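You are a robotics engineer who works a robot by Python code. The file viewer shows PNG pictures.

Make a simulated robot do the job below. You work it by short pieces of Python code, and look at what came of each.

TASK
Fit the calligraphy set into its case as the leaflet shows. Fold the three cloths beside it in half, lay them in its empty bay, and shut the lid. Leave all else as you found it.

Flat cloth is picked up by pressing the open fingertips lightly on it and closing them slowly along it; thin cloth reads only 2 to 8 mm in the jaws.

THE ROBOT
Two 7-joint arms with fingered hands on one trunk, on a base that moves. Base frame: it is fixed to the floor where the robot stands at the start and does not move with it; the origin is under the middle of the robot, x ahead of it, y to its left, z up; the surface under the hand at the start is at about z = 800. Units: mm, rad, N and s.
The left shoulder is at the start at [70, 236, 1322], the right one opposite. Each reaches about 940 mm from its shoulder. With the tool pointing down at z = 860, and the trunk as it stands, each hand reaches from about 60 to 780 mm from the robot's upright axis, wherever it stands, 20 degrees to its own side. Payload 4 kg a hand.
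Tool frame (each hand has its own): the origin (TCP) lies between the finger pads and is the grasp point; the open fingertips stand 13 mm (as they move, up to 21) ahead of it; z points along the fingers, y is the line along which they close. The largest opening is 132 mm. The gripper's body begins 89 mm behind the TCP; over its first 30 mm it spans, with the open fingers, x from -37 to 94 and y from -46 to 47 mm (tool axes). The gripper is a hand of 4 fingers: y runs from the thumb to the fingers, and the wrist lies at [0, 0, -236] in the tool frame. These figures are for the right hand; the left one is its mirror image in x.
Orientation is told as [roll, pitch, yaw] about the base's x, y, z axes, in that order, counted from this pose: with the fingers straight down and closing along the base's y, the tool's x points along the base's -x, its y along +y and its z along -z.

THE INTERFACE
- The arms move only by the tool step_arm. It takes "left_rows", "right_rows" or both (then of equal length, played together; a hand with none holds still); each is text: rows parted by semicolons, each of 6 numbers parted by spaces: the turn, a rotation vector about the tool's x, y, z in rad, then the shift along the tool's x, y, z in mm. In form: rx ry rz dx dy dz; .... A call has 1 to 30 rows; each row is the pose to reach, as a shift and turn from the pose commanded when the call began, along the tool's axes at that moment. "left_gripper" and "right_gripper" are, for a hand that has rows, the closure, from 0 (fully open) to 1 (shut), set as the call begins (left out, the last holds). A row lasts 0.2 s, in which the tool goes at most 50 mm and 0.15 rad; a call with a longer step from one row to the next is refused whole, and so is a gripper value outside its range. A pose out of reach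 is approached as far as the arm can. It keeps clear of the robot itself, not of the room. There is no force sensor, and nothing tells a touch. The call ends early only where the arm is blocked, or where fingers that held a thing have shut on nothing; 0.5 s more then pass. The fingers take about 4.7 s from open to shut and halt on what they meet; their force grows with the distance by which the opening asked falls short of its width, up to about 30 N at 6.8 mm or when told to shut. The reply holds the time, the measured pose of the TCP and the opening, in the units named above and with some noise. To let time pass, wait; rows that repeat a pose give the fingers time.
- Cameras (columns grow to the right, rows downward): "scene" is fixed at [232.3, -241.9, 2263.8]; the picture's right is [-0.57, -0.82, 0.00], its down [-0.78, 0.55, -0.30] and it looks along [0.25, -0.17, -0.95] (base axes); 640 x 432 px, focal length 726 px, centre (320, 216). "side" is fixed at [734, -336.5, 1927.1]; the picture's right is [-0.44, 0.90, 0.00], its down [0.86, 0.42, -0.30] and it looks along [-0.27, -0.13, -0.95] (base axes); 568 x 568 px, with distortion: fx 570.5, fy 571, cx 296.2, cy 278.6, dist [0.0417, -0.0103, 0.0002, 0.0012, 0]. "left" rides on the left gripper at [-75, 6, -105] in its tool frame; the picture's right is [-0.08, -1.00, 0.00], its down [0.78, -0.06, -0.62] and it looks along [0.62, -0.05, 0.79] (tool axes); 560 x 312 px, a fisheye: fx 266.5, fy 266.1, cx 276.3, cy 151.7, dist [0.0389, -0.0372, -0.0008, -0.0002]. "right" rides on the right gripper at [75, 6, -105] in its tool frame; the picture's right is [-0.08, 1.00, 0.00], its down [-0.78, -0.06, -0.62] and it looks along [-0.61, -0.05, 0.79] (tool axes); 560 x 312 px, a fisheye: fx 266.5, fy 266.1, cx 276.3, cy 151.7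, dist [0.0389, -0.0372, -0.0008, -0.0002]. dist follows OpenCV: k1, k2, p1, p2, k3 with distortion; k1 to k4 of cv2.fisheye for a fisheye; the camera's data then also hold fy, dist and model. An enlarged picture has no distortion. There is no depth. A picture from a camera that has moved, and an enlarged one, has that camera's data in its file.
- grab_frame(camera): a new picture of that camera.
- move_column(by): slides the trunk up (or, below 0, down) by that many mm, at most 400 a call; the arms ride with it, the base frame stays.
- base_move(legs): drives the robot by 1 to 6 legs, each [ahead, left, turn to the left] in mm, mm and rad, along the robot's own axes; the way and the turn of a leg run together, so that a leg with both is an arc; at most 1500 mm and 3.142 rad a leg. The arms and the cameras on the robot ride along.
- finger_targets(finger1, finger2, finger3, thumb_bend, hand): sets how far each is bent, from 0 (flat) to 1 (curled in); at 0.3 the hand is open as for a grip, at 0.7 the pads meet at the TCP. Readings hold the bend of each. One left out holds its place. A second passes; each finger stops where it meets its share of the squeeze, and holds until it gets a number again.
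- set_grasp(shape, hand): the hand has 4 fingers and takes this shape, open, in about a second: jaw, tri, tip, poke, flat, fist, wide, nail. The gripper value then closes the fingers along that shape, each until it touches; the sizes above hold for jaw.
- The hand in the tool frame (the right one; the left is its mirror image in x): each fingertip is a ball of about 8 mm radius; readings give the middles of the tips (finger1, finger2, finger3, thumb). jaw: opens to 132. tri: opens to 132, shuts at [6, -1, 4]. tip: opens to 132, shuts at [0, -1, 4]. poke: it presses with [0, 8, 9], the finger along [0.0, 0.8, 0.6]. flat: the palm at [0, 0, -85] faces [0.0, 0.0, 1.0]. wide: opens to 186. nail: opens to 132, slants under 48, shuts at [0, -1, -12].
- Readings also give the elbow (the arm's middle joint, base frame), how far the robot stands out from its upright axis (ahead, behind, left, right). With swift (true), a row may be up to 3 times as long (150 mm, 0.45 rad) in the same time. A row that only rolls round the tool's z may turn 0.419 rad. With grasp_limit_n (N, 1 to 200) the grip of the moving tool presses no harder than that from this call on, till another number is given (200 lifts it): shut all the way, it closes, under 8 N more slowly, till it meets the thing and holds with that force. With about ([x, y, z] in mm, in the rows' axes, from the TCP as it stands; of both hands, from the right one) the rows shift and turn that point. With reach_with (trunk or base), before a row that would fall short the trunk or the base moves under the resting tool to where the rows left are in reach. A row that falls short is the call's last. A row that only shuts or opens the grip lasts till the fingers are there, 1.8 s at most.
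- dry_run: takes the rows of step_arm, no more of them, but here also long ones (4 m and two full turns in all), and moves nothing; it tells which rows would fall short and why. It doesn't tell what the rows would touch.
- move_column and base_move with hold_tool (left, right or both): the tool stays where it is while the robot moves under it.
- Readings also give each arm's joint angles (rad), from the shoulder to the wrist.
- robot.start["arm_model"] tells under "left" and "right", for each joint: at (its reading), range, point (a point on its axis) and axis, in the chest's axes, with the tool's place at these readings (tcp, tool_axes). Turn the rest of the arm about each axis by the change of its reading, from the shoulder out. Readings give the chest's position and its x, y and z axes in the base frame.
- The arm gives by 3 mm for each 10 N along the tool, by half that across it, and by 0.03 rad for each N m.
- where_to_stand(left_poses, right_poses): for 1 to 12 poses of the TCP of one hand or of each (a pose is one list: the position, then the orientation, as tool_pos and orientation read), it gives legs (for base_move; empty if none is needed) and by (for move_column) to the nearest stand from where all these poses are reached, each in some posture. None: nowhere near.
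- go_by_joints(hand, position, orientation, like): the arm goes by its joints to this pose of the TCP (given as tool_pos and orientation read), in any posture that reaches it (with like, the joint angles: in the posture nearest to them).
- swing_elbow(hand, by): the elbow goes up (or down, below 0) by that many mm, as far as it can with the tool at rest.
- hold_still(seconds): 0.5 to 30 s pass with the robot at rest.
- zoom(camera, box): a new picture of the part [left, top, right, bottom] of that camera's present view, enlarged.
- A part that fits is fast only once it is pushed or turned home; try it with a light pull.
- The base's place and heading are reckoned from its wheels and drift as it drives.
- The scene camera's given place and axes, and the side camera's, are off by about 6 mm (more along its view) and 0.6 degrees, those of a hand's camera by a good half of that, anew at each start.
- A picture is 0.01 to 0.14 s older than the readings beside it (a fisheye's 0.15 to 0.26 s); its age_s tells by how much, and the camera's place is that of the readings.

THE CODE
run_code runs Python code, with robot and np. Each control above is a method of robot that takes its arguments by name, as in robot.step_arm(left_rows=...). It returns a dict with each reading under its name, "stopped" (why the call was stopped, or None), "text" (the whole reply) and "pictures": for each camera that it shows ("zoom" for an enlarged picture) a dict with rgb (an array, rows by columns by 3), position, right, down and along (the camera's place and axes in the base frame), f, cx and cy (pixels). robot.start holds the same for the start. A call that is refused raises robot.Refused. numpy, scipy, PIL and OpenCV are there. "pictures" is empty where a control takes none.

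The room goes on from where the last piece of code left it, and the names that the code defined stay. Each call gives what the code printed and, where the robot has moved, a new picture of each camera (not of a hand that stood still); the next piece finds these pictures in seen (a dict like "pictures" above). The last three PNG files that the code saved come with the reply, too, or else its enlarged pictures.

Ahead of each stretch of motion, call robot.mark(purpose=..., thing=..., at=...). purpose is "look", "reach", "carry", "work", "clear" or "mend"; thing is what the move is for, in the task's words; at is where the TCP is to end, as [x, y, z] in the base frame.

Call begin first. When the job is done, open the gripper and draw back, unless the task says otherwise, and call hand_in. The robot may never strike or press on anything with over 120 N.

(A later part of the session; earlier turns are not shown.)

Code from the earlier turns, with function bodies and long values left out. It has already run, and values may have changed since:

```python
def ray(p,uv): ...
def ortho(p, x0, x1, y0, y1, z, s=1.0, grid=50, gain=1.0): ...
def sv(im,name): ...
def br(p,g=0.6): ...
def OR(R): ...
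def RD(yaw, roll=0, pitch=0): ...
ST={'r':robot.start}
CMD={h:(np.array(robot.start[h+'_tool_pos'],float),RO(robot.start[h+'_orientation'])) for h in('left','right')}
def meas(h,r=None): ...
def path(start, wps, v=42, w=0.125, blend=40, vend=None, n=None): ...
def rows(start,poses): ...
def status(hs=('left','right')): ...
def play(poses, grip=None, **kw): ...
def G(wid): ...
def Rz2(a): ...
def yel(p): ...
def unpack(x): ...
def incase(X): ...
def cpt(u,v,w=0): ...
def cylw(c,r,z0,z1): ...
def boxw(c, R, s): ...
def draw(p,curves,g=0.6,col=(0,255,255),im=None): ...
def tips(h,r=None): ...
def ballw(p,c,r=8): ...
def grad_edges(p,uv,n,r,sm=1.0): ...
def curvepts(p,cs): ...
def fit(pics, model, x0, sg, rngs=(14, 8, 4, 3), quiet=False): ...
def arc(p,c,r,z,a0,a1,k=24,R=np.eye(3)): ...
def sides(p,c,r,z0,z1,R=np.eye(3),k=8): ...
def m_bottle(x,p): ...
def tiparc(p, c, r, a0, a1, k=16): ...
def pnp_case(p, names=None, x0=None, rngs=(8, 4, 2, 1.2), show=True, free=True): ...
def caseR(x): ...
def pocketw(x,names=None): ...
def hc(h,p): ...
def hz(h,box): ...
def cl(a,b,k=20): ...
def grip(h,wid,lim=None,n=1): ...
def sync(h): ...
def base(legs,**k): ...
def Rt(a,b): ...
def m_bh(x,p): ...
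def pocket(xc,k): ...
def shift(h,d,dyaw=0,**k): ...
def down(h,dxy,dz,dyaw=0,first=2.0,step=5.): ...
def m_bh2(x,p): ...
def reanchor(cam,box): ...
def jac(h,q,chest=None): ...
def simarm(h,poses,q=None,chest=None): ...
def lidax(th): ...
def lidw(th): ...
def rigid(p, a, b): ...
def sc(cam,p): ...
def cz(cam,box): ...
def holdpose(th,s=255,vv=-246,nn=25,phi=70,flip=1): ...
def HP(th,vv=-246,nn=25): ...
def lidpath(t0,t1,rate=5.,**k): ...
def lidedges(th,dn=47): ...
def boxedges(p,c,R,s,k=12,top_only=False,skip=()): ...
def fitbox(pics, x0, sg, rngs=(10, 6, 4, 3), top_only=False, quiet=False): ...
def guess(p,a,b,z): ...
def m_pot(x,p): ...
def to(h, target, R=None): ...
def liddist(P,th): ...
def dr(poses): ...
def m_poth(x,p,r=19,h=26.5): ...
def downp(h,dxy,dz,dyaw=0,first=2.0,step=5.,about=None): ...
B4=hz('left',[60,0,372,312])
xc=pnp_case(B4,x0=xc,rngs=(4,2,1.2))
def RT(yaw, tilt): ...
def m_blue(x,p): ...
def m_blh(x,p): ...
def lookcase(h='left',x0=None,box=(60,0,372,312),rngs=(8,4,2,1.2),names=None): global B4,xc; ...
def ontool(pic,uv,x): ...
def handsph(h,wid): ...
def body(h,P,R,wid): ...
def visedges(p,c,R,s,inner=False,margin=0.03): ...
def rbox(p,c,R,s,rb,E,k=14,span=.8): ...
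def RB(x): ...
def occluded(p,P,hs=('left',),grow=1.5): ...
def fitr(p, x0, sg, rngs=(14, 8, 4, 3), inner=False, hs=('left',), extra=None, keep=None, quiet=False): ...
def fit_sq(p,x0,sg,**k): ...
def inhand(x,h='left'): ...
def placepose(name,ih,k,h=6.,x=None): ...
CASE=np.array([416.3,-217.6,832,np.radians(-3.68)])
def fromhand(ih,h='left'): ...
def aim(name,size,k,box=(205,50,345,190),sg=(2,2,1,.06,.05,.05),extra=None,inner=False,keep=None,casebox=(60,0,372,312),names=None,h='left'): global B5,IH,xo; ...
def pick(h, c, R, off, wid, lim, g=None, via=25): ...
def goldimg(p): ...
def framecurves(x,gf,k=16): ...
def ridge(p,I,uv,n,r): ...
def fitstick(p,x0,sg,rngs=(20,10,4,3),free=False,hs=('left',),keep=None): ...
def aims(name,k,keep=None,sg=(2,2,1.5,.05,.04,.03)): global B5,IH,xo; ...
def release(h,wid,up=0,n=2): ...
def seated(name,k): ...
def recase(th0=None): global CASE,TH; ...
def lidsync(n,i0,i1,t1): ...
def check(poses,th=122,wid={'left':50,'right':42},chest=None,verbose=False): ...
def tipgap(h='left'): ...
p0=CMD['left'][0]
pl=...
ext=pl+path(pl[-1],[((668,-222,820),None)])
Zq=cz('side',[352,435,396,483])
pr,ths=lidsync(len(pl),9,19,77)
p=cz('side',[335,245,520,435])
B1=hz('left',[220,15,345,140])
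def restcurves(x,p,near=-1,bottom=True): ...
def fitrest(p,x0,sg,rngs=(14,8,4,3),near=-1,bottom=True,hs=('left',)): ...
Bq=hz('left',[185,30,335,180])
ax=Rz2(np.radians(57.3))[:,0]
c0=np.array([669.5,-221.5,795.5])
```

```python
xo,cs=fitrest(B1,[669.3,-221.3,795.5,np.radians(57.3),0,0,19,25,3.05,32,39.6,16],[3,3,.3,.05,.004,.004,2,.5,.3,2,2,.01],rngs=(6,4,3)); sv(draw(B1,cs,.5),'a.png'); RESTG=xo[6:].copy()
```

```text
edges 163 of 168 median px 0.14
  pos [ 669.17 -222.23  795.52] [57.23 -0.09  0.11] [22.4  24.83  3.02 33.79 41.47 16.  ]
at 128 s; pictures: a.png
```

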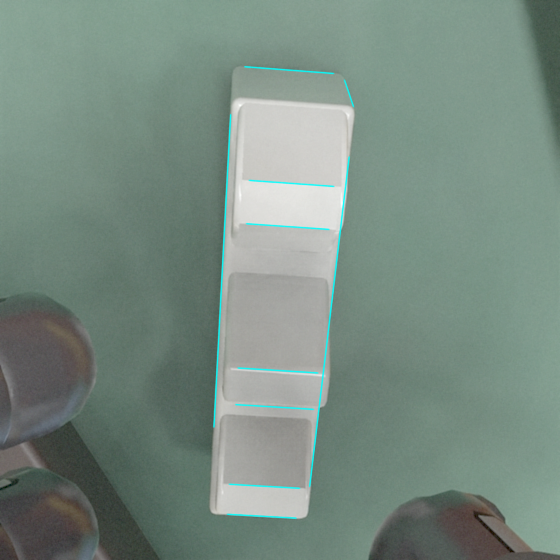

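```python
Rg=RD(np.degrees(xo[3])+180.2); pick('left',xo[:3],Rg,[4,1,35],7,10,via=30)
B5=hz('left',[195,30,355,200]); FIX=[1e-3]*6
xo,cs=fitrest(B5,np.r_[xo[:4],0,0,RESTG],[3,3,1.5,.05,.05,.03]+FIX); sv(draw(B5,cs,.5),'b.png'); IH=inhand(xo); print(IH[0].round(2))
sync('left'); p0=CMD['left'][0]; tp=placepose('rest',IH,-1); print(tp[0].round(1),np.degrees(OR(tp[1])).round(1))
pl=path(CMD['left'],[(p0+[10,2,52],None),((712,-170,897),RD(222)),((715,-12,900),RD(178)),((490,-12,902),RD(112)),((425,-75,904),RD(88)),(tp[0]+[-2,0,26],tp[1]),tp],blend=25)
pr,ths=lidsync(len(pl),8,17,92)
ext=pl+path(pl[-1],[(tp[0]-[0,0,18],None)])
check({'left':ext,'right':pr},ths,{'left':18,'right':42},verbose=True); dr({'left':ext,'right':pr})
```

```text
left width 13.0 tips [[-23.1, 14.2, 4.6], [-0.1, 14.1, 4.9], [22.6, 14.3, 5.2], [-0.2, -15.6, 3.6]] t 130.7
left [ 666.3 -224.6  830.8] [-1.000e-01 -1.000e-01 -1.227e+02] w 13.0 err [ 0.  -1.  -0.4] [-0.   0.2 -0.1] elbow [589.8, 27.1, 1255.1] q [1.154, 0.344, -1.798, 1.506, -1.169, -0.367, 2.135]
t 130.7 chest [216.8, -296.9, 1397.7] base [214.1, -296.1, -0.007] stopped None
  edges 135 of 140 median px 0.41
  pos [ 669.5  -219.51  795.48] [57.21  1.    0.18] [22.4  24.83  3.02 33.79 41.47 16.  ]
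[6.080e+00 2.000e-02 3.531e+01]
[ 431.  -166.4  873.4] [ 0.6 -0.9 84.3]
left rows 29 ik err 0.2 lid: arm 49 (row 28) hand 23 (row 0) wall 117 elbow [ 582.   59. 1261.] q [ 1.2   0.43 -2.18  2.22 -1.15 -0.71  0.08]
 arm [ 60  76  91 103 104 104 109 118 129 140 130 110  93  85  82  81  84  92
 103 111 110 105  97  84  80  70  60  54  49] 
 hand [ 23  39  57  64  57  49  43  52  73 100  93  79  72  61  59  60  74  88
 102 104 101 104 108  98  95  97  96  95  95]
right rows 29 ik err 0.3 lid: arm 77 (row 15) hand 2 (row 15) wall 230 elbow [ 316. -872. 1340.] q [ 0.22  1.45 -0.78  2.1  -0.45  0.66 -0.89]
arm to arm 201
every row is in reach
at 131 s; pictures: scene, left, side, b.png
```

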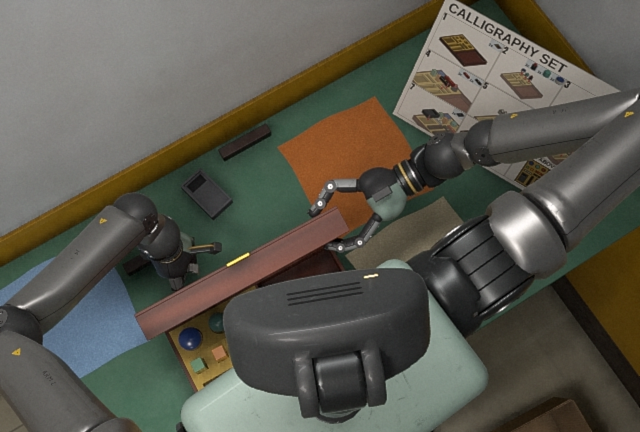

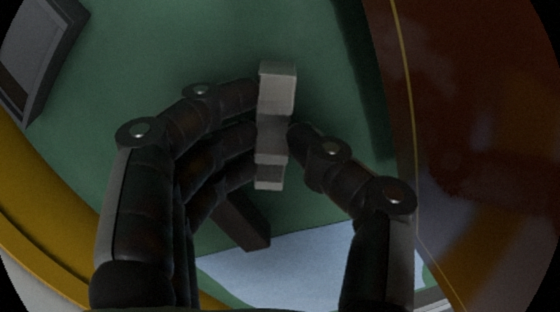

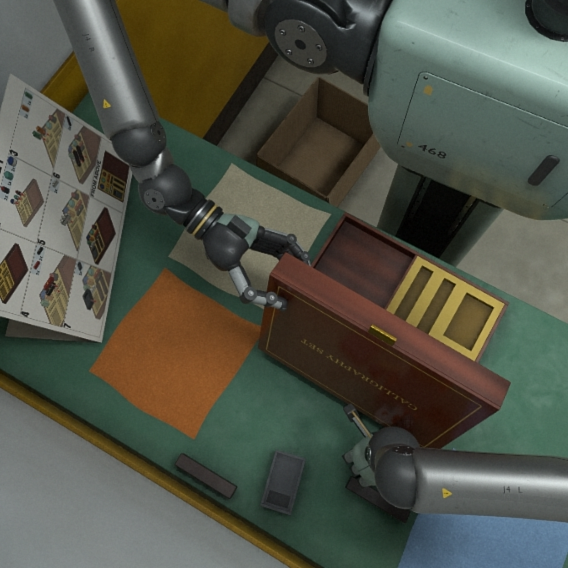

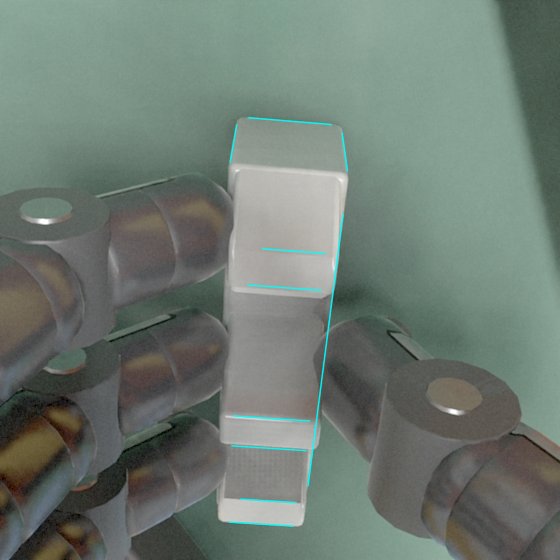

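```python
xa=np.array([669.17,-222.23,795.52,np.radians(57.23),0,0]); pics=[B1,B5]; Es=[restcurves(np.r_[xa,RESTG],B1)[1],restcurves(np.r_[xo[:6],RESTG],B5)[1]]
def rawj(x,i):
    y=np.r_[x[6*i:6*i+6],x[12:]]; return restcurves(y,pics[i])[0]+rbox(pics[i],y[:3],RB(y),[72,18,y[6]],1.,Es[i])
xj=np.r_[xa,xo[:6],RESTG]; Ms=[[np.ones(len(c),bool) for c in rawj(xj,0)],[~occluded(B5,c) for c in rawj(xj,1)]]
def mj(x,p):
    i=0 if p is B1 else 1; return [c[k] for c,k in zip(rawj(x,i),Ms[i]) if k.sum()>=3]
xj=fit(pics,mj,xj,[3,3,.7,.05,.004,.004,3,3,1,.05,.03,.03,2,.5,.3,2,2,.01],rngs=(8,5,3,3)); print(xj.round(2)); RESTG=xj[12:].copy(); xo=np.r_[xj[6:12],RESTG]; IH=inhand(xo); print(IH[0].round(2))
sv(draw(B5,mj(xj,B5),.5),'b.png')
tp=placepose('rest',IH,-1)
pl=path(CMD['left'],[(p0+[10,2,52],None),((712,-170,897),RD(222)),((715,-12,900),RD(178)),((490,-12,902),RD(112)),((422,-75,904),RD(88)),(tp[0]+[-3,0,28],tp[1]),tp],blend=25)
pr,ths=lidsync(len(pl),8,17,92)
robot.mark(purpose='carry',thing='brush rest',at=[431,-166,856])
play({'left':pl,'right':pr}); TH=92; status(['left'])
def aimr(bottom=True):
    global IH,xo,B5
    lookcase(); B5=hz('left',[195,30,355,200])
    xo,cs=fitrest(B5,np.r_[fromhand(IH),RESTG],[2,2,1,.05,.03,.03]+FIX,rngs=(10,6,4,3),bottom=bottom); IH=inhand(xo)
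    d=pocket(xc,'rest')-xo[:3]; dy=(xc[3]-np.pi/2-xo[3]+np.pi)%(2*np.pi)-np.pi
    print('in tool',IH[0].round(2),'to pocket',d.round(2),'yaw',np.degrees(dy).round(2),'tilt',np.degrees(xo[4:6]-xc[4:6]).round(2),'tip gap %.1f'%tipgap())
    sv(draw(B5,pocketw(xc,['rest']),0.5,(255,0,255),im=draw(B5,cs,0.5)),'a.png'); return d,dy
d,dy=aimr()
```

```text
edges 150 of 168 median px 0.13
  edges 134 of 146 median px 0.24
[ 6.6916e+02 -2.2226e+02  7.9569e+02  1.0000e+00 -0.0000e+00  0.0000e+00
  6.6916e+02 -2.1995e+02  7.9581e+02  1.0000e+00 -1.0000e-02  3.0000e-02
  2.2640e+01  2.4800e+01  3.0400e+00  3.3760e+01  3.9880e+01  1.6000e+01]
[ 5.530e+00 -3.000e-02  3.498e+01]
left [ 431.3 -165.3  872.9] [ 0.9  1.2 84.2] w 12.7 err [0.2 0.4 0. ] [0.  0.1 0. ] elbow [571.0, 86.0, 1264.0] q [1.183, 0.511, -2.117, 2.286, -1.173, -0.719, 0.042]
t 136.7 chest [216.3, -296.6, 1398.2] base [214.1, -296.1, -0.007] stopped None
  case edges 122 median px 0.08 pose [ 417.2 -218.3  832.3] [-5.69 -0.01  0.59]
  edges 136 of 145 median px 0.25
  pos [ 430.57 -171.85  838.34] [-9.591e+01  6.000e-02 -5.700e-01] [22.64 24.8   3.04 33.76 39.88 16.  ]
in tool [ 5.86 -0.49 34.69] to pocket [-0.09 -1.64 -6.22] yaw 0.22 tilt [ 0.07 -1.16] tip gap 24.4
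at 137 s; pictures: scene, right, left, side, b.png, a.png
```

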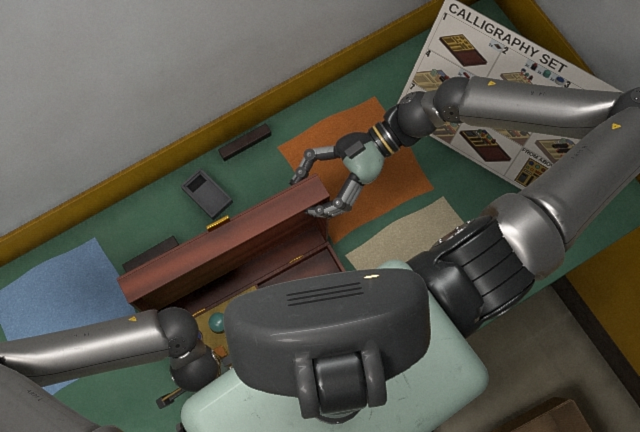

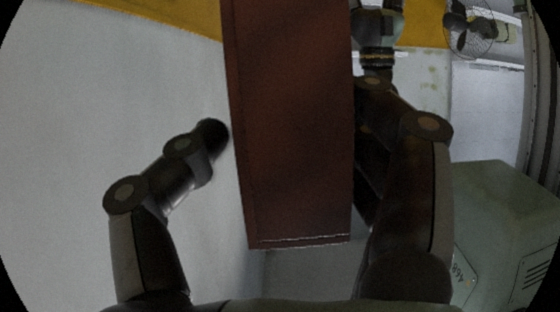

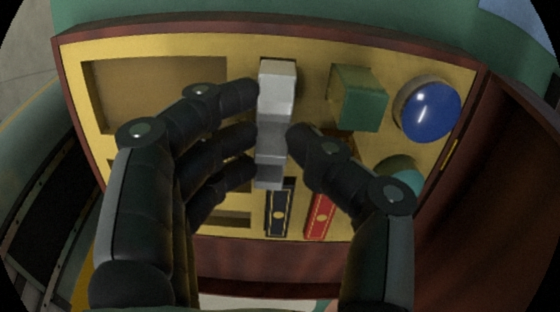

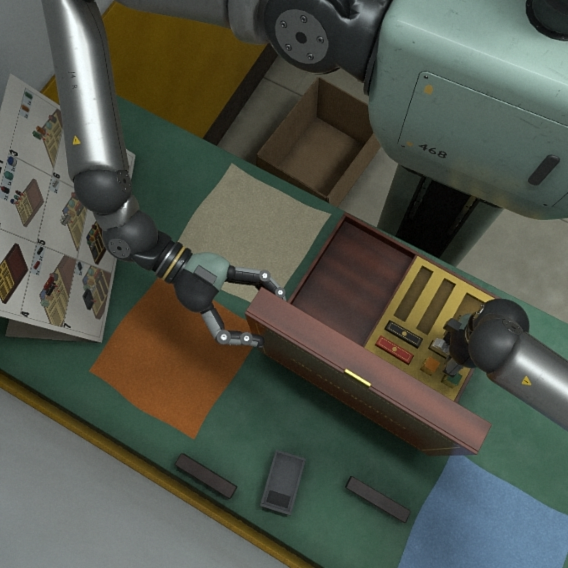

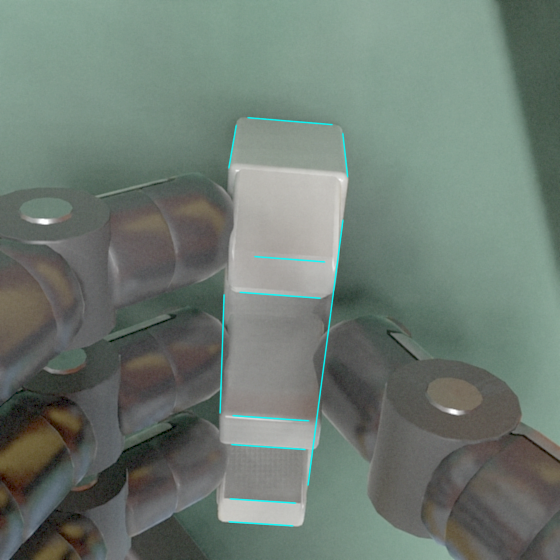

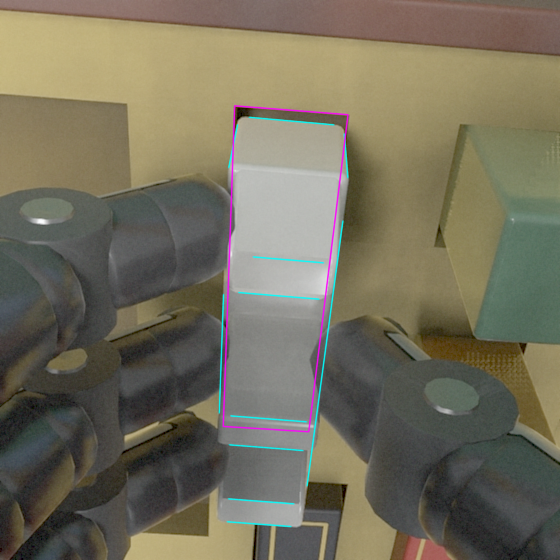

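```python
play({'left':downp('left',(-0.2,-1.4),17.3,dyaw=dy,first=2)}); status(['left'])
d,dy=aimr(False)
if d[2]>6:
    robot.mark(purpose='clear',thing='brush rest',at=[430,-166,900])
    release('left',24,0,3); status(['left']); lookcase(); B5=hz('left',[195,30,355,200]); pk_=pocket(xc,'rest')
    xo,cs=fitrest(B5,np.r_[pk_-[0,0,12],xc[3]-np.pi/2,xc[4:6],RESTG],[2,2,3,.05,.03,.03]+FIX,rngs=(10,6,4,3),bottom=False); print('below the rim',pk_-xo[:3]); sv(draw(B5,cs,.5),'a.png')
```

```text
left [ 430.8 -166.3  855.8] [ 0.9  1.2 84.2] w 12.7 err [-0.1  0.8  0.2] [ 0.   0.1 -0.2] elbow [565.0, 86.0, 1253.9] q [1.148, 0.513, -2.126, 2.234, -1.127, -0.738, -0.023]
t 138.0 chest [216.2, -296.3, 1398.2] base [214.1, -296.1, -0.007] stopped None
  case edges 124 median px 0.09 pose [ 417.3 -217.3  829.8] [-5.62  0.    0.51]
  edges 123 of 132 median px 0.26
  pos [ 430.11 -172.87  821.42] [-95.99   0.21  -0.39] [22.64 24.8   3.04 33.76 39.88 16.  ]
in tool [ 5.89 -0.52 34.5 ] to pocket [0.45 0.37 8.3 ] yaw 0.38 tilt [ 0.21 -0.9 ] tip gap 9.7
left width 23.4
left [ 431.  -166.4  856.3] [ 0.9  1.3 84.2] w 23.4 err [0.1 0.7 0.7] [-0.   0.1 -0.2] elbow [565.1, 87.0, 1254.0] q [1.148, 0.515, -2.126, 2.236, -1.127, -0.74, -0.023]
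t 139.6 chest [216.2, -296.3, 1398.2] base [214.1, -296.1, -0.007] stopped None
  case edges 127 median px 0.1 pose [ 417.2 -217.3  832.1] [-5.63 -0.    0.52]
  edges 152 of 168 median px 0.26
  pos [ 430.04 -172.45  819.59] [-95.74   0.86   0.54] [22.64 24.8   3.04 33.76 39.88 16.  ]
below the rim [ 4.17480918e-01 -9.82988374e-03  1.23522353e+01]
at 140 s; pictures: scene, left, side, a.png
```

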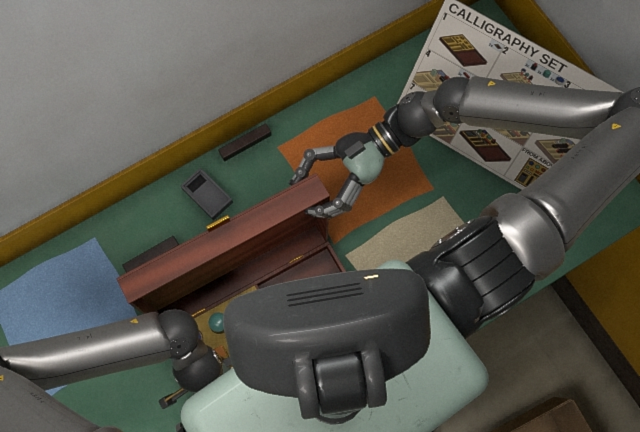

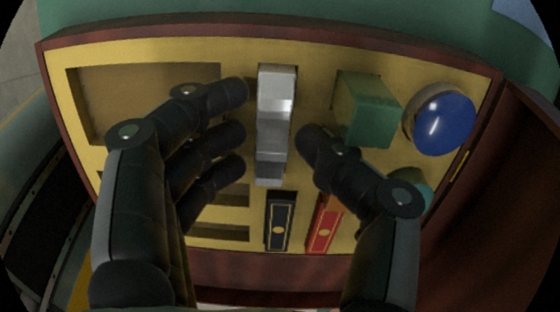

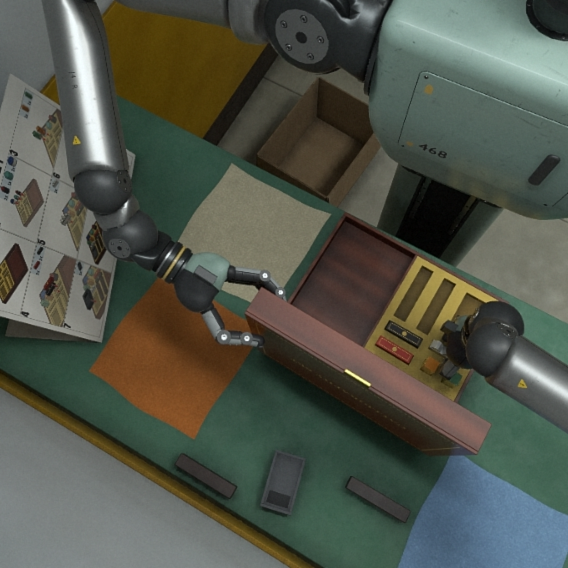

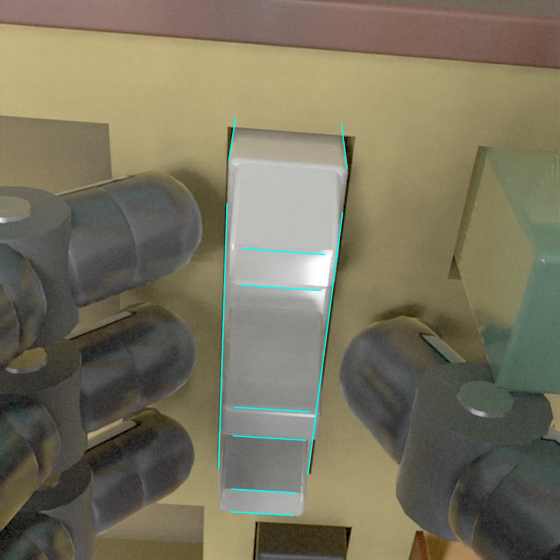

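```python
sync('left'); p0=CMD['left'][0]
pl=path(CMD['left'],[(p0+[-2,0,45],None),((430,-80,902),None),((490,-20,895),None)],blend=22)
pr,ths=lidsync(len(pl),1,len(pl),85)
check({'left':pl,'right':pr},ths,{'left':24,'right':42})
play({'left':pl,'right':pr}); TH=85
robot.mark(purpose='clear',thing='lid of the case',at=[548,-550,1085])
grip('right',75); Fl=recase(85); status(); print(ST['r']['t'])
```

```text
left rows 8 ik err 0.2 lid: arm 59 (row 0) hand 79 (row 5) wall 275 elbow [ 458.  238. 1341.] q [ 1.34  1.1  -2.13  2.28 -1.   -0.53 -0.62]
right rows 8 ik err 0.2 lid: arm 77 (row 3) hand 2 (row 0) wall 230 elbow [ 304. -877. 1376.] q [ 0.12  1.56 -0.83  2.21 -0.26  0.61 -0.99]
arm to arm 252
right width 74.1 tips [[22.2, 45.3, 4.8], [0.6, 44.6, 5.2], [-22.4, 45.3, 4.3], [0.2, -47.3, 3.8]] t 143.4
  case edges 217 median px 0.09 pose [ 416.4 -216.6  831.5] [-5.88 -0.   -0.  ]
  edges 75 of 75 median px 0.27
lid 84.97916043404604
left [490.4 -20.1 893.5] [ 0.7  1.3 84.2] w 23.4 err [ 0.4 -0.1 -1.5] [-0.1 -0.  -0.2] elbow [454.0, 238.9, 1340.0] q [1.339, 1.112, -2.128, 2.292, -0.993, -0.539, -0.634]
right [ 544.7 -468.8 1082.9] [-16.4 -68.8 101.7] w 74.1 err [-1.4  0.9  2.4] [ 0.1  0.3 -0. ] elbow [304.1, -878.0, 1380.0] q [0.119, 1.58, -0.836, 2.227, -0.239, 0.599, -0.977]
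t 143.4 chest [215.7, -295.5, 1396.9] base [214.1, -296.1, -0.007] stopped None
143.4
at 143 s; pictures: scene, right, left, side, 281_zoom.png, 282_zoom.png
```

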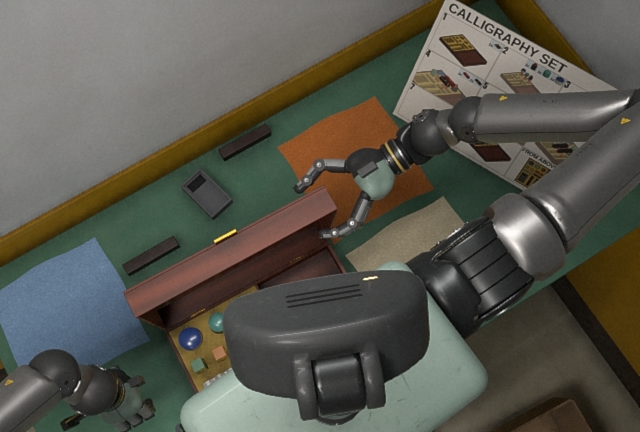

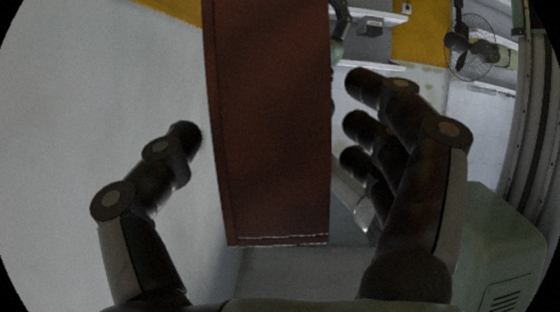

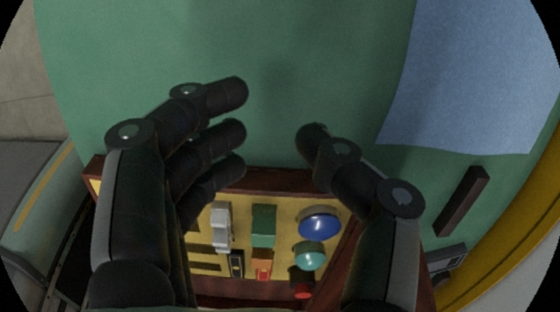

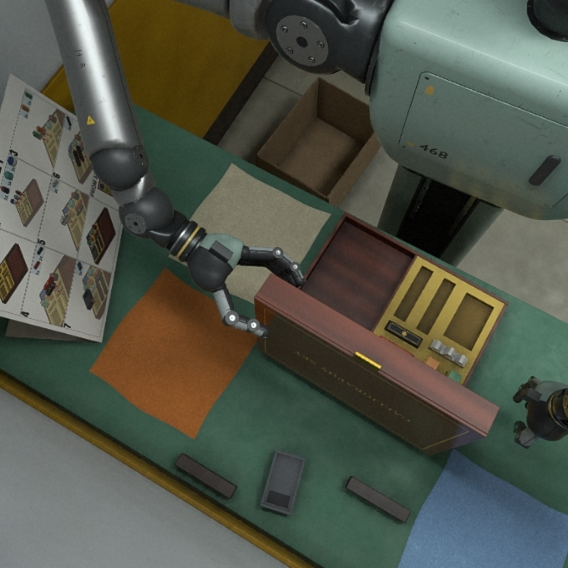

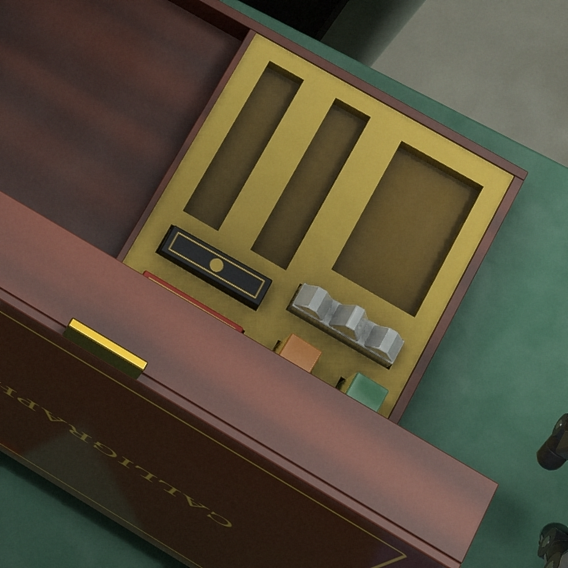

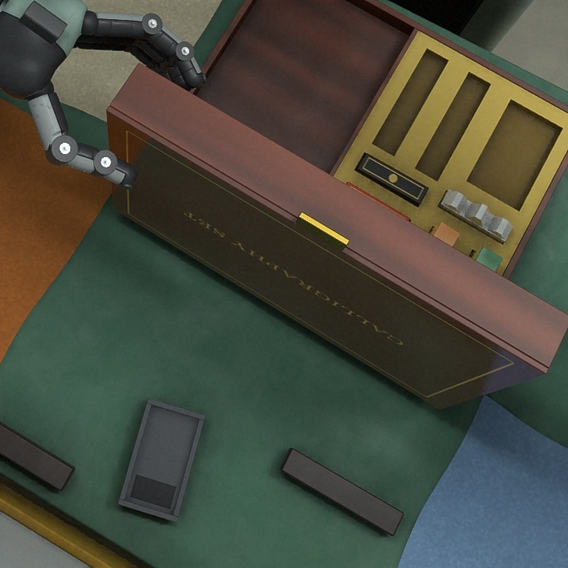

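```python
sync('left')
pl=path(CMD['left'],[((700,-22,890),RD(86.5)),((728,-188,886),None),((728,-188,868),None)],blend=25)
check({'left':pl+path(pl[-1],[((728,-188,818),None)])},TH,{'left':40,'right':75})
robot.mark(purpose='reach',thing='paperweight',at=[728,-188,819])
play({'left':pl},{'left':G(40)}); status(['left'])
PW=(120,24,22,1.2)
B1=hz('left',[175,0,375,200])
xo,cs=fitr(B1,np.r_[728,-189,796,np.radians(86.5),0,0,PW],[5,5,2,.1,.005,.005,.01,.01,1,.5],rngs=(20,10,6,4,3)); sv(draw(B1,cs,.5),'a.png')
Fl=cz('side',[200,240,495,540]); print(fit([Fl],lambda x,p:lidedges(x[0],46.6),[TH],[3],rngs=(8,4,3)))
```

```text
left rows 16 ik err 0.3 lid: arm 71 (row 15) hand 43 (row 7) wall 97 elbow [ 604.   15. 1283.] q [ 1.27  0.3  -1.98  1.29 -1.01 -0.15 -0.62]
arm to arm 263
left [ 727.6 -189.3  868.3] [ 0.2  0.2 86.1] w 39.5 err [-0.4 -1.3  0.3] [-0.2  0.2 -0.4] elbow [609.9, 33.1, 1316.2] q [1.36, 0.358, -1.955, 1.445, -1.087, -0.14, -0.543]
t 146.7 chest [216.9, -296.6, 1398.1] base [214.1, -296.1, -0.007] stopped None
  edges 110 of 112 median px 0.26
  pos [ 728.57 -190.45  795.85] yaw,tilt [86.37 -0.16 -0.28] size [120.    24.    20.4   -0.41]
  edges 75 of 75 median px 0.2
[84.97820715]
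at 147 s; pictures: scene, left, side, a.png
```

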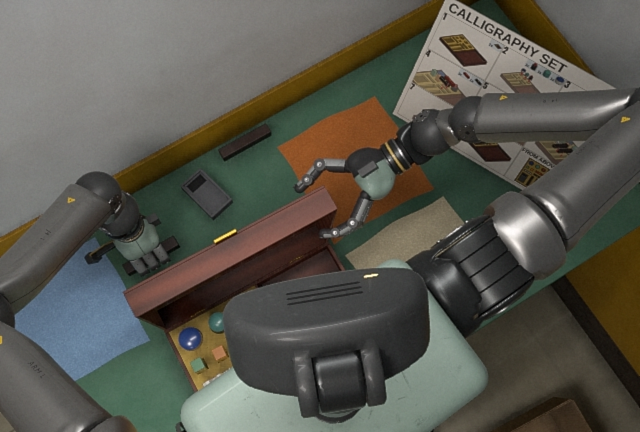

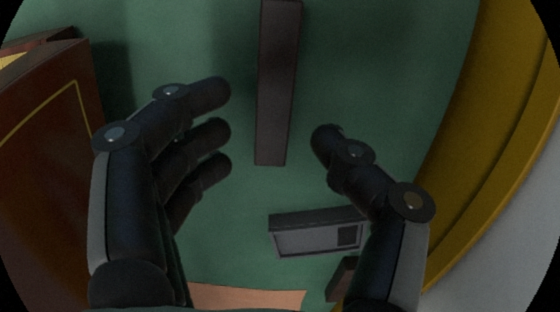

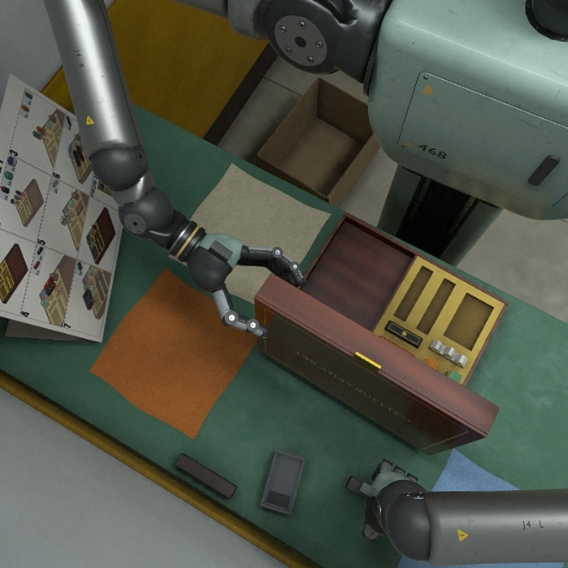

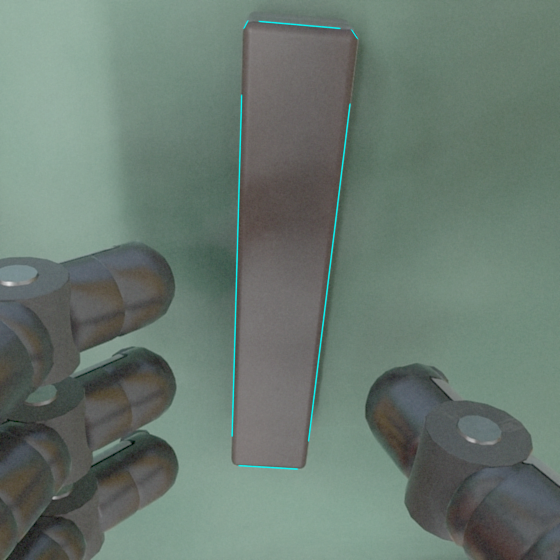

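```python
TOPE=[((a,s),(2,1),'s') for a in(0,1) for s in(-1,1)]
def fittop(p,x0,sg,rngs=(14,8,4,3),hs=('left',),extra=None,span=.85):
    x0=np.array(x0,float); raw=lambda x:rbox(p,x[:3],RB(x),x[6:9],x[9],TOPE,span=span)+(extra(x) if extra else [])
    M=[~occluded(p,c,hs) for c in raw(x0)]; m=lambda x,p_:[c[k] for c,k in zip(raw(x),M) if k.sum()>=3]
    x=fit([p],m,x0,sg,rngs); print('  pos',x[:3].round(2),'yaw,tilt',np.degrees(x[3:6]).round(2),x[6:].round(2)); return x,m(x,p)
xo,cs=fittop(B1,np.r_[728.5,-189.5,796,np.radians(86.4),0,0,PW],[5,5,3,.1,.005,.005,.01,.01,.01,.01],rngs=(8,4,3)); sv(draw(B1,cs,.5),'a.png')
Rg=RD(np.degrees(xo[3])+0.3); pick('left',xo[:3],Rg,[2,0.5,22.5],12,24)
B5=hz('left',[165,0,385,220])
xo,cs=fittop(B5,np.r_[xo[:4],0,0,PW],[3,3,1.5,.05,.03,.03,.01,.01,.01,.01]); sv(draw(B5,cs,.5),'b.png'); IH=inhand(xo); print(IH[0].round(2))
sync('left'); p0=CMD['left'][0]
for k in(0,2):
    tp=placepose('pwL',IH,k); print(tp[0].round(1),np.degrees(OR(tp[1])).round(1)); y=np.degrees(OR(tp[1]))[2]%360; y=y-360 if y>270 else y
    pl=path(CMD['left'],[(p0+[0,0,55],None),((715,-10,885),RD(86+(y-86)*.1)),((480,-5,890),RD(86+(y-86)*.5)),((365,-70,888),RD(86+(y-86)*.9)),(tp[0]+[0,10,26],tp[1]),tp],blend=25)
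    ext=pl+path(pl[-1],[(tp[0]-[0,0,12],None)]); check({'left':ext},TH,{'left':22,'right':75}); dr({'left':ext})
```

```text
edges 84 of 84 median px 0.13
  pos [ 728.68 -188.3   797.83] yaw,tilt [8.633e+01 1.300e-01 1.000e-02] [120.   24.   22.    1.2]
left width 19.0 tips [[-23.1, 16.8, 5.0], [0.6, 17.6, 5.7], [23.1, 16.7, 5.1], [0.1, -19.0, 2.5]] t 149.2
left [ 730.  -186.2  820.4] [ 0.1  0.2 86.1] w 19.0 err [ 0.3 -1.2  0.4] [-0.2  0.1 -0.5] elbow [604.9, 20.0, 1288.0] q [1.276, 0.316, -1.988, 1.314, -1.007, -0.145, -0.62]
t 149.2 chest [217.1, -296.6, 1398.1] base [214.1, -296.1, -0.007] stopped None
  edges 65 of 65 median px 0.18
  pos [ 729.71 -189.05  796.62] yaw,tilt [ 8.673e+01 -7.100e-01  3.000e-02] [120.   24.   22.    1.2]
[ 2.8   0.05 23.79]
[ 352.5 -226.4  861.8] [ 0.1 -0.5 -6.5]
left rows 25 ik err 0.3 lid: arm 28 (row 24) hand 52 (row 3) wall 100 elbow [ 579.  -59. 1212.] q [ 1.06  0.07 -2.24  2.2  -1.32 -0.82 -1.05]
arm to arm 172
left hand would fall short: row 21, 22 (row 21: the arm would meet the robot's body; short by 20.0 mm and 0.017 rad; another posture of the arm reaches the last pose; with reach_with the robot looks for a place from which the rows are in reach)
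[ 347.4 -225.6  861.8] [ 1.000e-01 -5.000e-01  1.735e+02]
left rows 25 ik err 0.2 lid: arm 25 (row 24) hand 53 (row 3) wall 100 elbow [ 573.  -46. 1203.] q [ 1.03  0.11 -2.2   2.2  -1.34 -0.82  2.06]
arm to arm 173
left hand would fall short: row 21 (row 21: the arm would meet the robot's body; short by 18.0 mm and 0.017 rad; another posture of the arm reaches the last pose; with reach_with the robot looks for a place from which the rows are in reach)
at 149 s; pictures: scene, left, side, a.png, b.png
```

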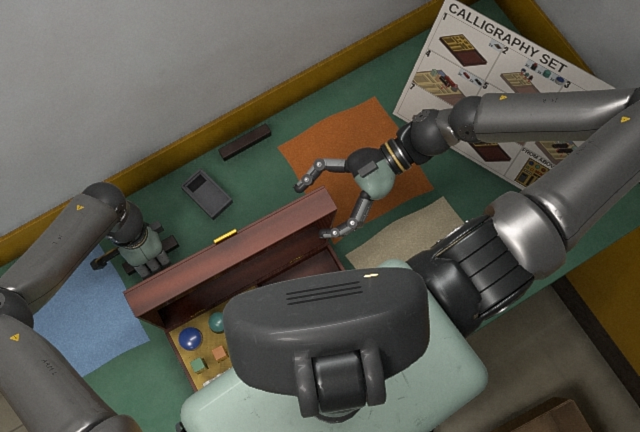

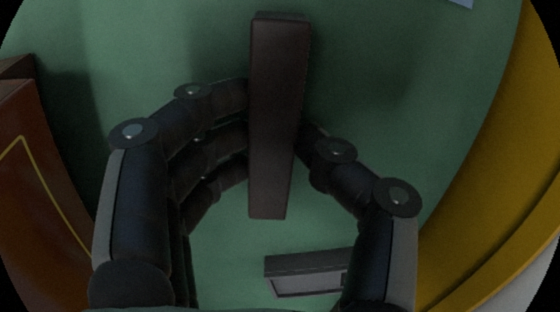

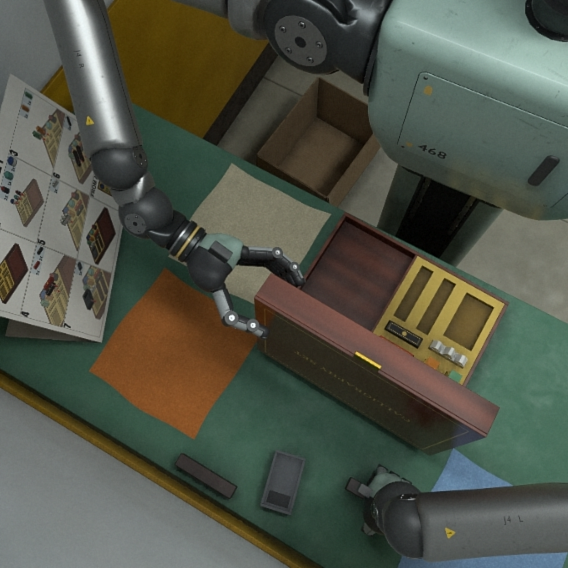

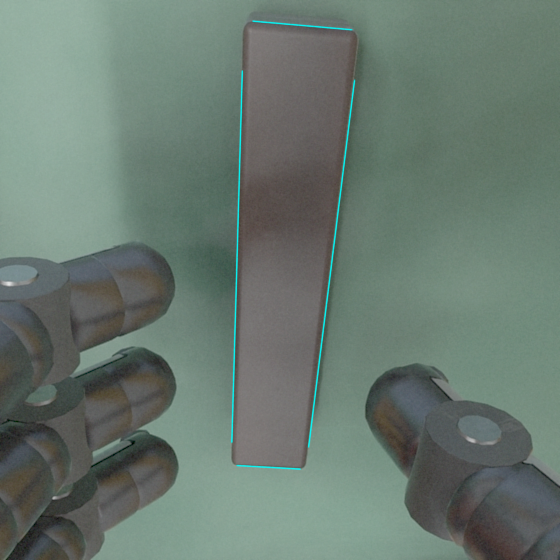

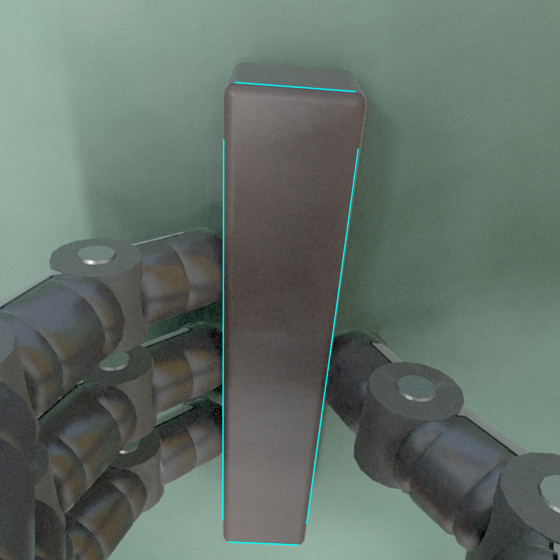

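```python
def drz(h,ps,dz):
    ps=[(p-[0,0,dz],R) for p,R in ps]
    if len(ps)>30: ps=[ps[int(round(i))] for i in np.linspace(0,len(ps)-1,30)]
    print('  ',dz,robot.dry_run(**{h+'_rows':rows(CMD[h],ps)})['text'].split('\n')[0][:200])
tp=placepose('pwL',IH,0); y=-6.5
plA=path((p0+[0,0,55],CMD['left'][1]),[((715,-10,885),RD(86+(y-86)*.1)),((480,-5,885),RD(86+(y-86)*.5)),((365,-70,880),RD(86+(y-86)*.9)),(tp[0]+[0,10,16],tp[1]),tp],blend=25)
plB=path((p0+[0,0,55],CMD['left'][1]),[((780,-300,880),RD(10)),((777,-354,870),None),((777,-354,820),None)],blend=25)
ts=pocket(np.r_[CASE,0,0],'stone')
plC=path((p0+[0,0,55],CMD['left'][1]),[((715,-10,885),RD(10)),((480,-5,885),RD(-6)),((365,-70,880),None),(ts+[0,5,46],None),(ts+[0,0,20],None)],blend=25)
for nme,ps in(('pwL',plA),('stone fetch',plB),('stone place',plC)):
    print(nme)
    for dz in(35,50,68): drz('left',ps,dz)
print(ST['r']['trunk travel left (down, up)'])
```

```text
pwL
   35 every row is in reach
   50 every row is in reach
   68 every row is in reach
stone fetch
   35 left hand would fall short: row 16 (row 16: the arm would meet the robot's body; short by 12.0 mm and 0.0 rad; another posture of the arm reaches the last pose; with reach_with the robot looks for a p
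   50 left hand would fall short: row 15, 16 (row 15: the arm would meet the robot's body; short by 13.0 mm and 0.0 rad; another posture of the arm reaches the last pose; with reach_with the robot looks for
   68 left hand would fall short: row 14, 15, 16 (row 14: the arm would meet the robot's body; short by 6.0 mm and 0.0 rad; the last pose is in reach with the trunk moved by -100.0 mm; with reach_with the r
stone place
   35 every row is in reach
   50 every row is in reach
   68 every row is in reach
[-877.0, 63.0]
at 149 s; pictures: scene, side
```

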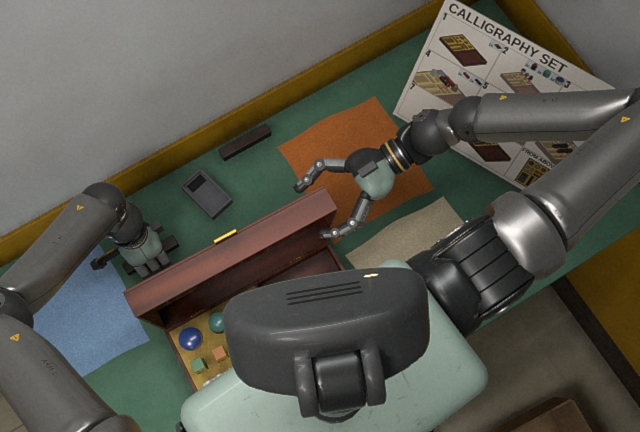

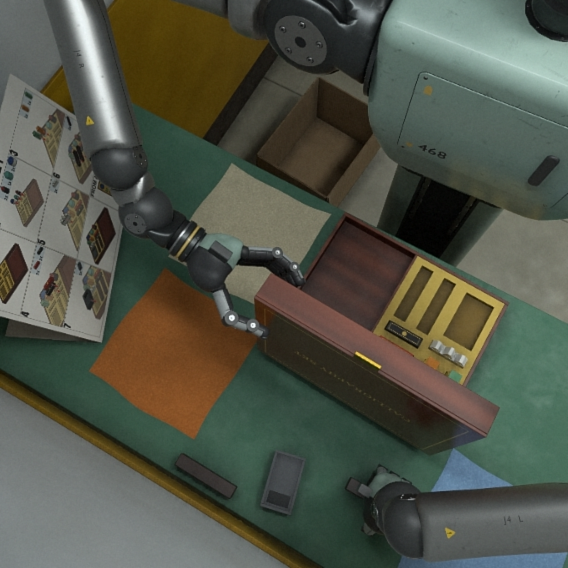

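```python
def column(by,hold=None):
    off={h:CMD[h][0]-meas(h)[0] for h in CMD}
    r=robot.move_column(by=by,**({'hold_tool':hold} if hold else {})); ST['r']=r
    for h in CMD: CMD[h]=(meas(h)[0],CMD[h][1])
    print('column',r['stopped'],r['chest position'])
robot.mark(purpose='carry',thing='paperweight',at=[352,-226,850])
column(42)
B5=hz('left',[165,0,385,220]); xo,cs=fittop(B5,np.r_[fromhand(IH),PW],[3,3,3,.05,.06,.06,.01,.01,.01,.01]); sv(draw(B5,cs,.5),'b.png'); IH=inhand(xo); print(IH[0].round(2),ST['r']['left_fingertips'])
tp=placepose('pwL',IH,0); y=np.degrees(OR(tp[1]))[2]
pl=path(CMD['left'],[((722,-10,886),RD(86+(y-86)*.1)),((480,-5,886),RD(86+(y-86)*.5)),((362,-70,882),RD(86+(y-86)*.9)),(tp[0]+[0,6,20],tp[1]),tp],blend=25)
pR=CMD['right'][0]; Rr=CMD['right'][1]
pr=path(CMD['right'],[(pR-Rr[:,2]*75,None),((690,-600,1000),RD(86.4,roll=25)),((762,-484,900),RD(86.4)),((762,-484,878),None)],blend=25)
ext=pl+path(pl[-1],[(tp[0]-[0,0,12],None)]); check({'left':ext,'right':pr},TH,{'left':22,'right':132},verbose=2); dr({'left':ext,'right':pr})
```

```text
column None [217.6, -297.0, 1438.7]
  edges 68 of 68 median px 0.13
  pos [ 730.08 -189.23  838.4 ] yaw,tilt [87.3  -0.84 -0.74] [120.   24.   22.    1.2]
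[ 3.1   0.04 23.5 ] [[-23.1, 16.8, 5.0], [0.6, 17.6, 5.7], [23.1, 16.7, 5.1], [0.1, -19.0, 2.5]]
left rows 24 ik err 0.1 lid: arm 40 (row 23) hand 55 (row 1) wall 101 elbow [ 560.  -40. 1225.] q [ 0.97  0.13 -2.24  2.06 -1.24 -0.88 -1.25]
 arm [ 94  90  97 113 128 112  94  86  83  85  96 102 106 108 107 109  99  81
  67  58  51  45  42  40] 
 hand [ 60  55  60  85 111 106  92  80  76  78  91  99 107 116 118 118 114 106
 110 126 141 144 144 145]
right rows 24 ik err 0.1 lid: arm 107 (row 0) hand 31 (row 3) wall 19 elbow [ 545. -657. 1247.] q [ 0.9   0.45 -1.16  1.15 -1.36 -0.56 -1.  ]
 arm [107 146 161 158 157 158 161 167 172 161 149 148 142 124 117 117 117 117
 117 117 117 117 117 117] 
 hand [32 40 43 31 36 41 47 59 73 68 64 73 85 89 88 88 88 88 88 88 88 88 88 88]
arm to arm 284
every row is in reach
at 150 s; pictures: scene, right, left, side, b.png
```

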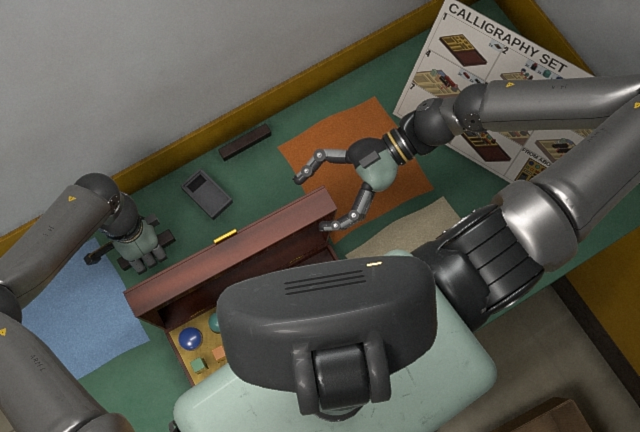

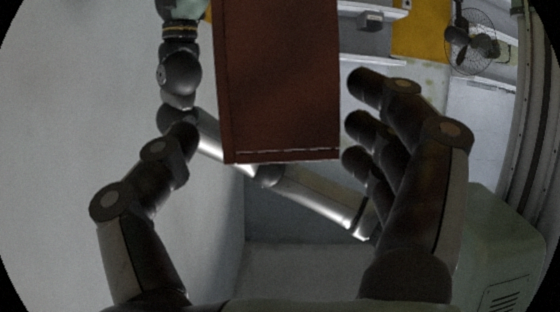

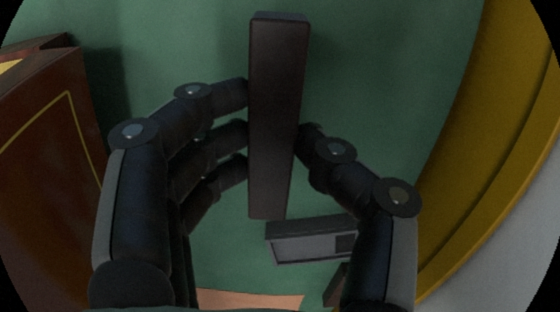

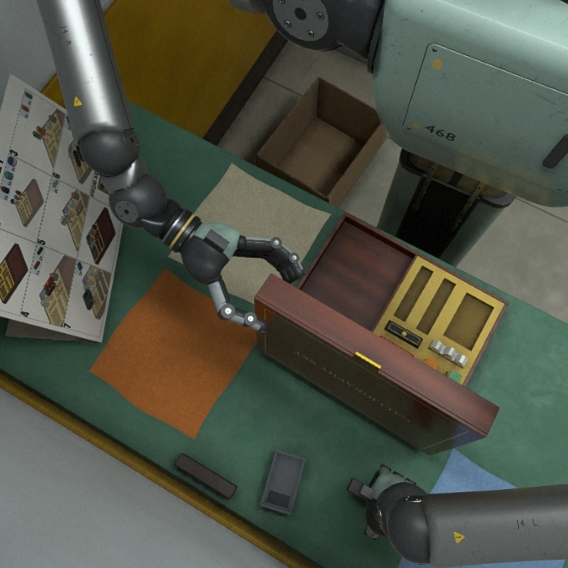

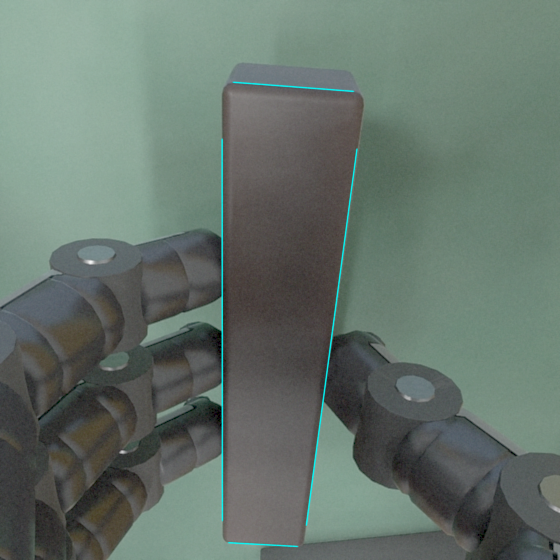

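```python
pl=path(CMD['left'],[((722,-10,886),RD(86+(y-86)*.1)),((480,-5,888),RD(86+(y-86)*.5)),((352,-70,886),RD(86+(y-86)*.92)),(tp[0]+[-3,6,22],tp[1]),tp],blend=25)
pr=path(CMD['right'],[(pR-Rr[:,2]*75,None),((690,-600,1000),RD(86.4,roll=25)),((750,-484,900),RD(86.4)),((750,-484,878),None)],blend=25)
dr({'left':pl,'right':pr})
play({'left':pl,'right':pr},{'right':G(132)}); status()
def aimt(name,size,k,h='left',box=(165,0,385,220),casebox=(120,0,432,312),extra=None,sg=(2,2,1,.05,.02,.02)):
    global IH,xo,B5
    lookcase(h,box=casebox); B5=hz(h,list(box))
    xo,cs=fittop(B5,np.r_[fromhand(IH,h),size],list(sg)+[.01]*4,rngs=(10,6,4,3),hs=(h,),extra=extra); IH=inhand(xo,h)
    d=pocket(xc,name)-xo[:3]; dy=(xc[3]+k*np.pi/2-xo[3]+np.pi)%(2*np.pi)-np.pi
    print('in tool',IH[0].round(2),'to pocket',d.round(2),'yaw',np.degrees(dy).round(2),'tilt',np.degrees(xo[4:6]-xc[4:6]).round(2),'tip gap %.1f'%tipgap(h))
    sv(draw(B5,pocketw(xc,[name]),0.5,(255,0,255),im=draw(B5,cs+boxw(xo[:3],RB(xo),xo[6:9])[:0],0.5)),'a.png'); sv(draw(B4,pocketw(xc)),'b.png'); return d,dy
d,dy=aimt('pwL',PW,0)
```

```text
every row is in reach
left [ 351.7 -225.   862.4] [ 0.9 -0.7 -6.5] w 19.0 err [-1.   1.7  0.9] [-0.2 -0.   0.1] elbow [567.1, -51.9, 1237.0] q [1.005, 0.096, -2.265, 2.112, -1.258, -0.866, -1.159]
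right [ 749.3 -482.8  878.6] [ 0.1 -0.2 86.3] w 132.1 err [-0.7  1.2  0.6] [ 0.2  0.1 -0.1] elbow [560.1, -675.1, 1286.0] q [1.058, 0.511, -1.506, 1.274, -1.239, -0.361, -0.824]
t 155.4 chest [217.6, -296.0, 1439.8] base [214.1, -296.1, -0.007] stopped None
  case edges 79 median px 0.19 pose [ 416.2 -215.   832. ] [-5.71 -0.15  0.55]
  edges 66 of 66 median px 0.28
  pos [ 350.01 -224.53  839.78] yaw,tilt [-5.78  0.5  -0.9 ] [120.   24.   22.    1.2]
in tool [ 2.03 -0.06 22.6 ] to pocket [-0.14  0.   -7.08] yaw 0.07 tilt [ 0.65 -1.45] tip gap 13.9
at 155 s; pictures: scene, right, left, side, a.png, b.png
```

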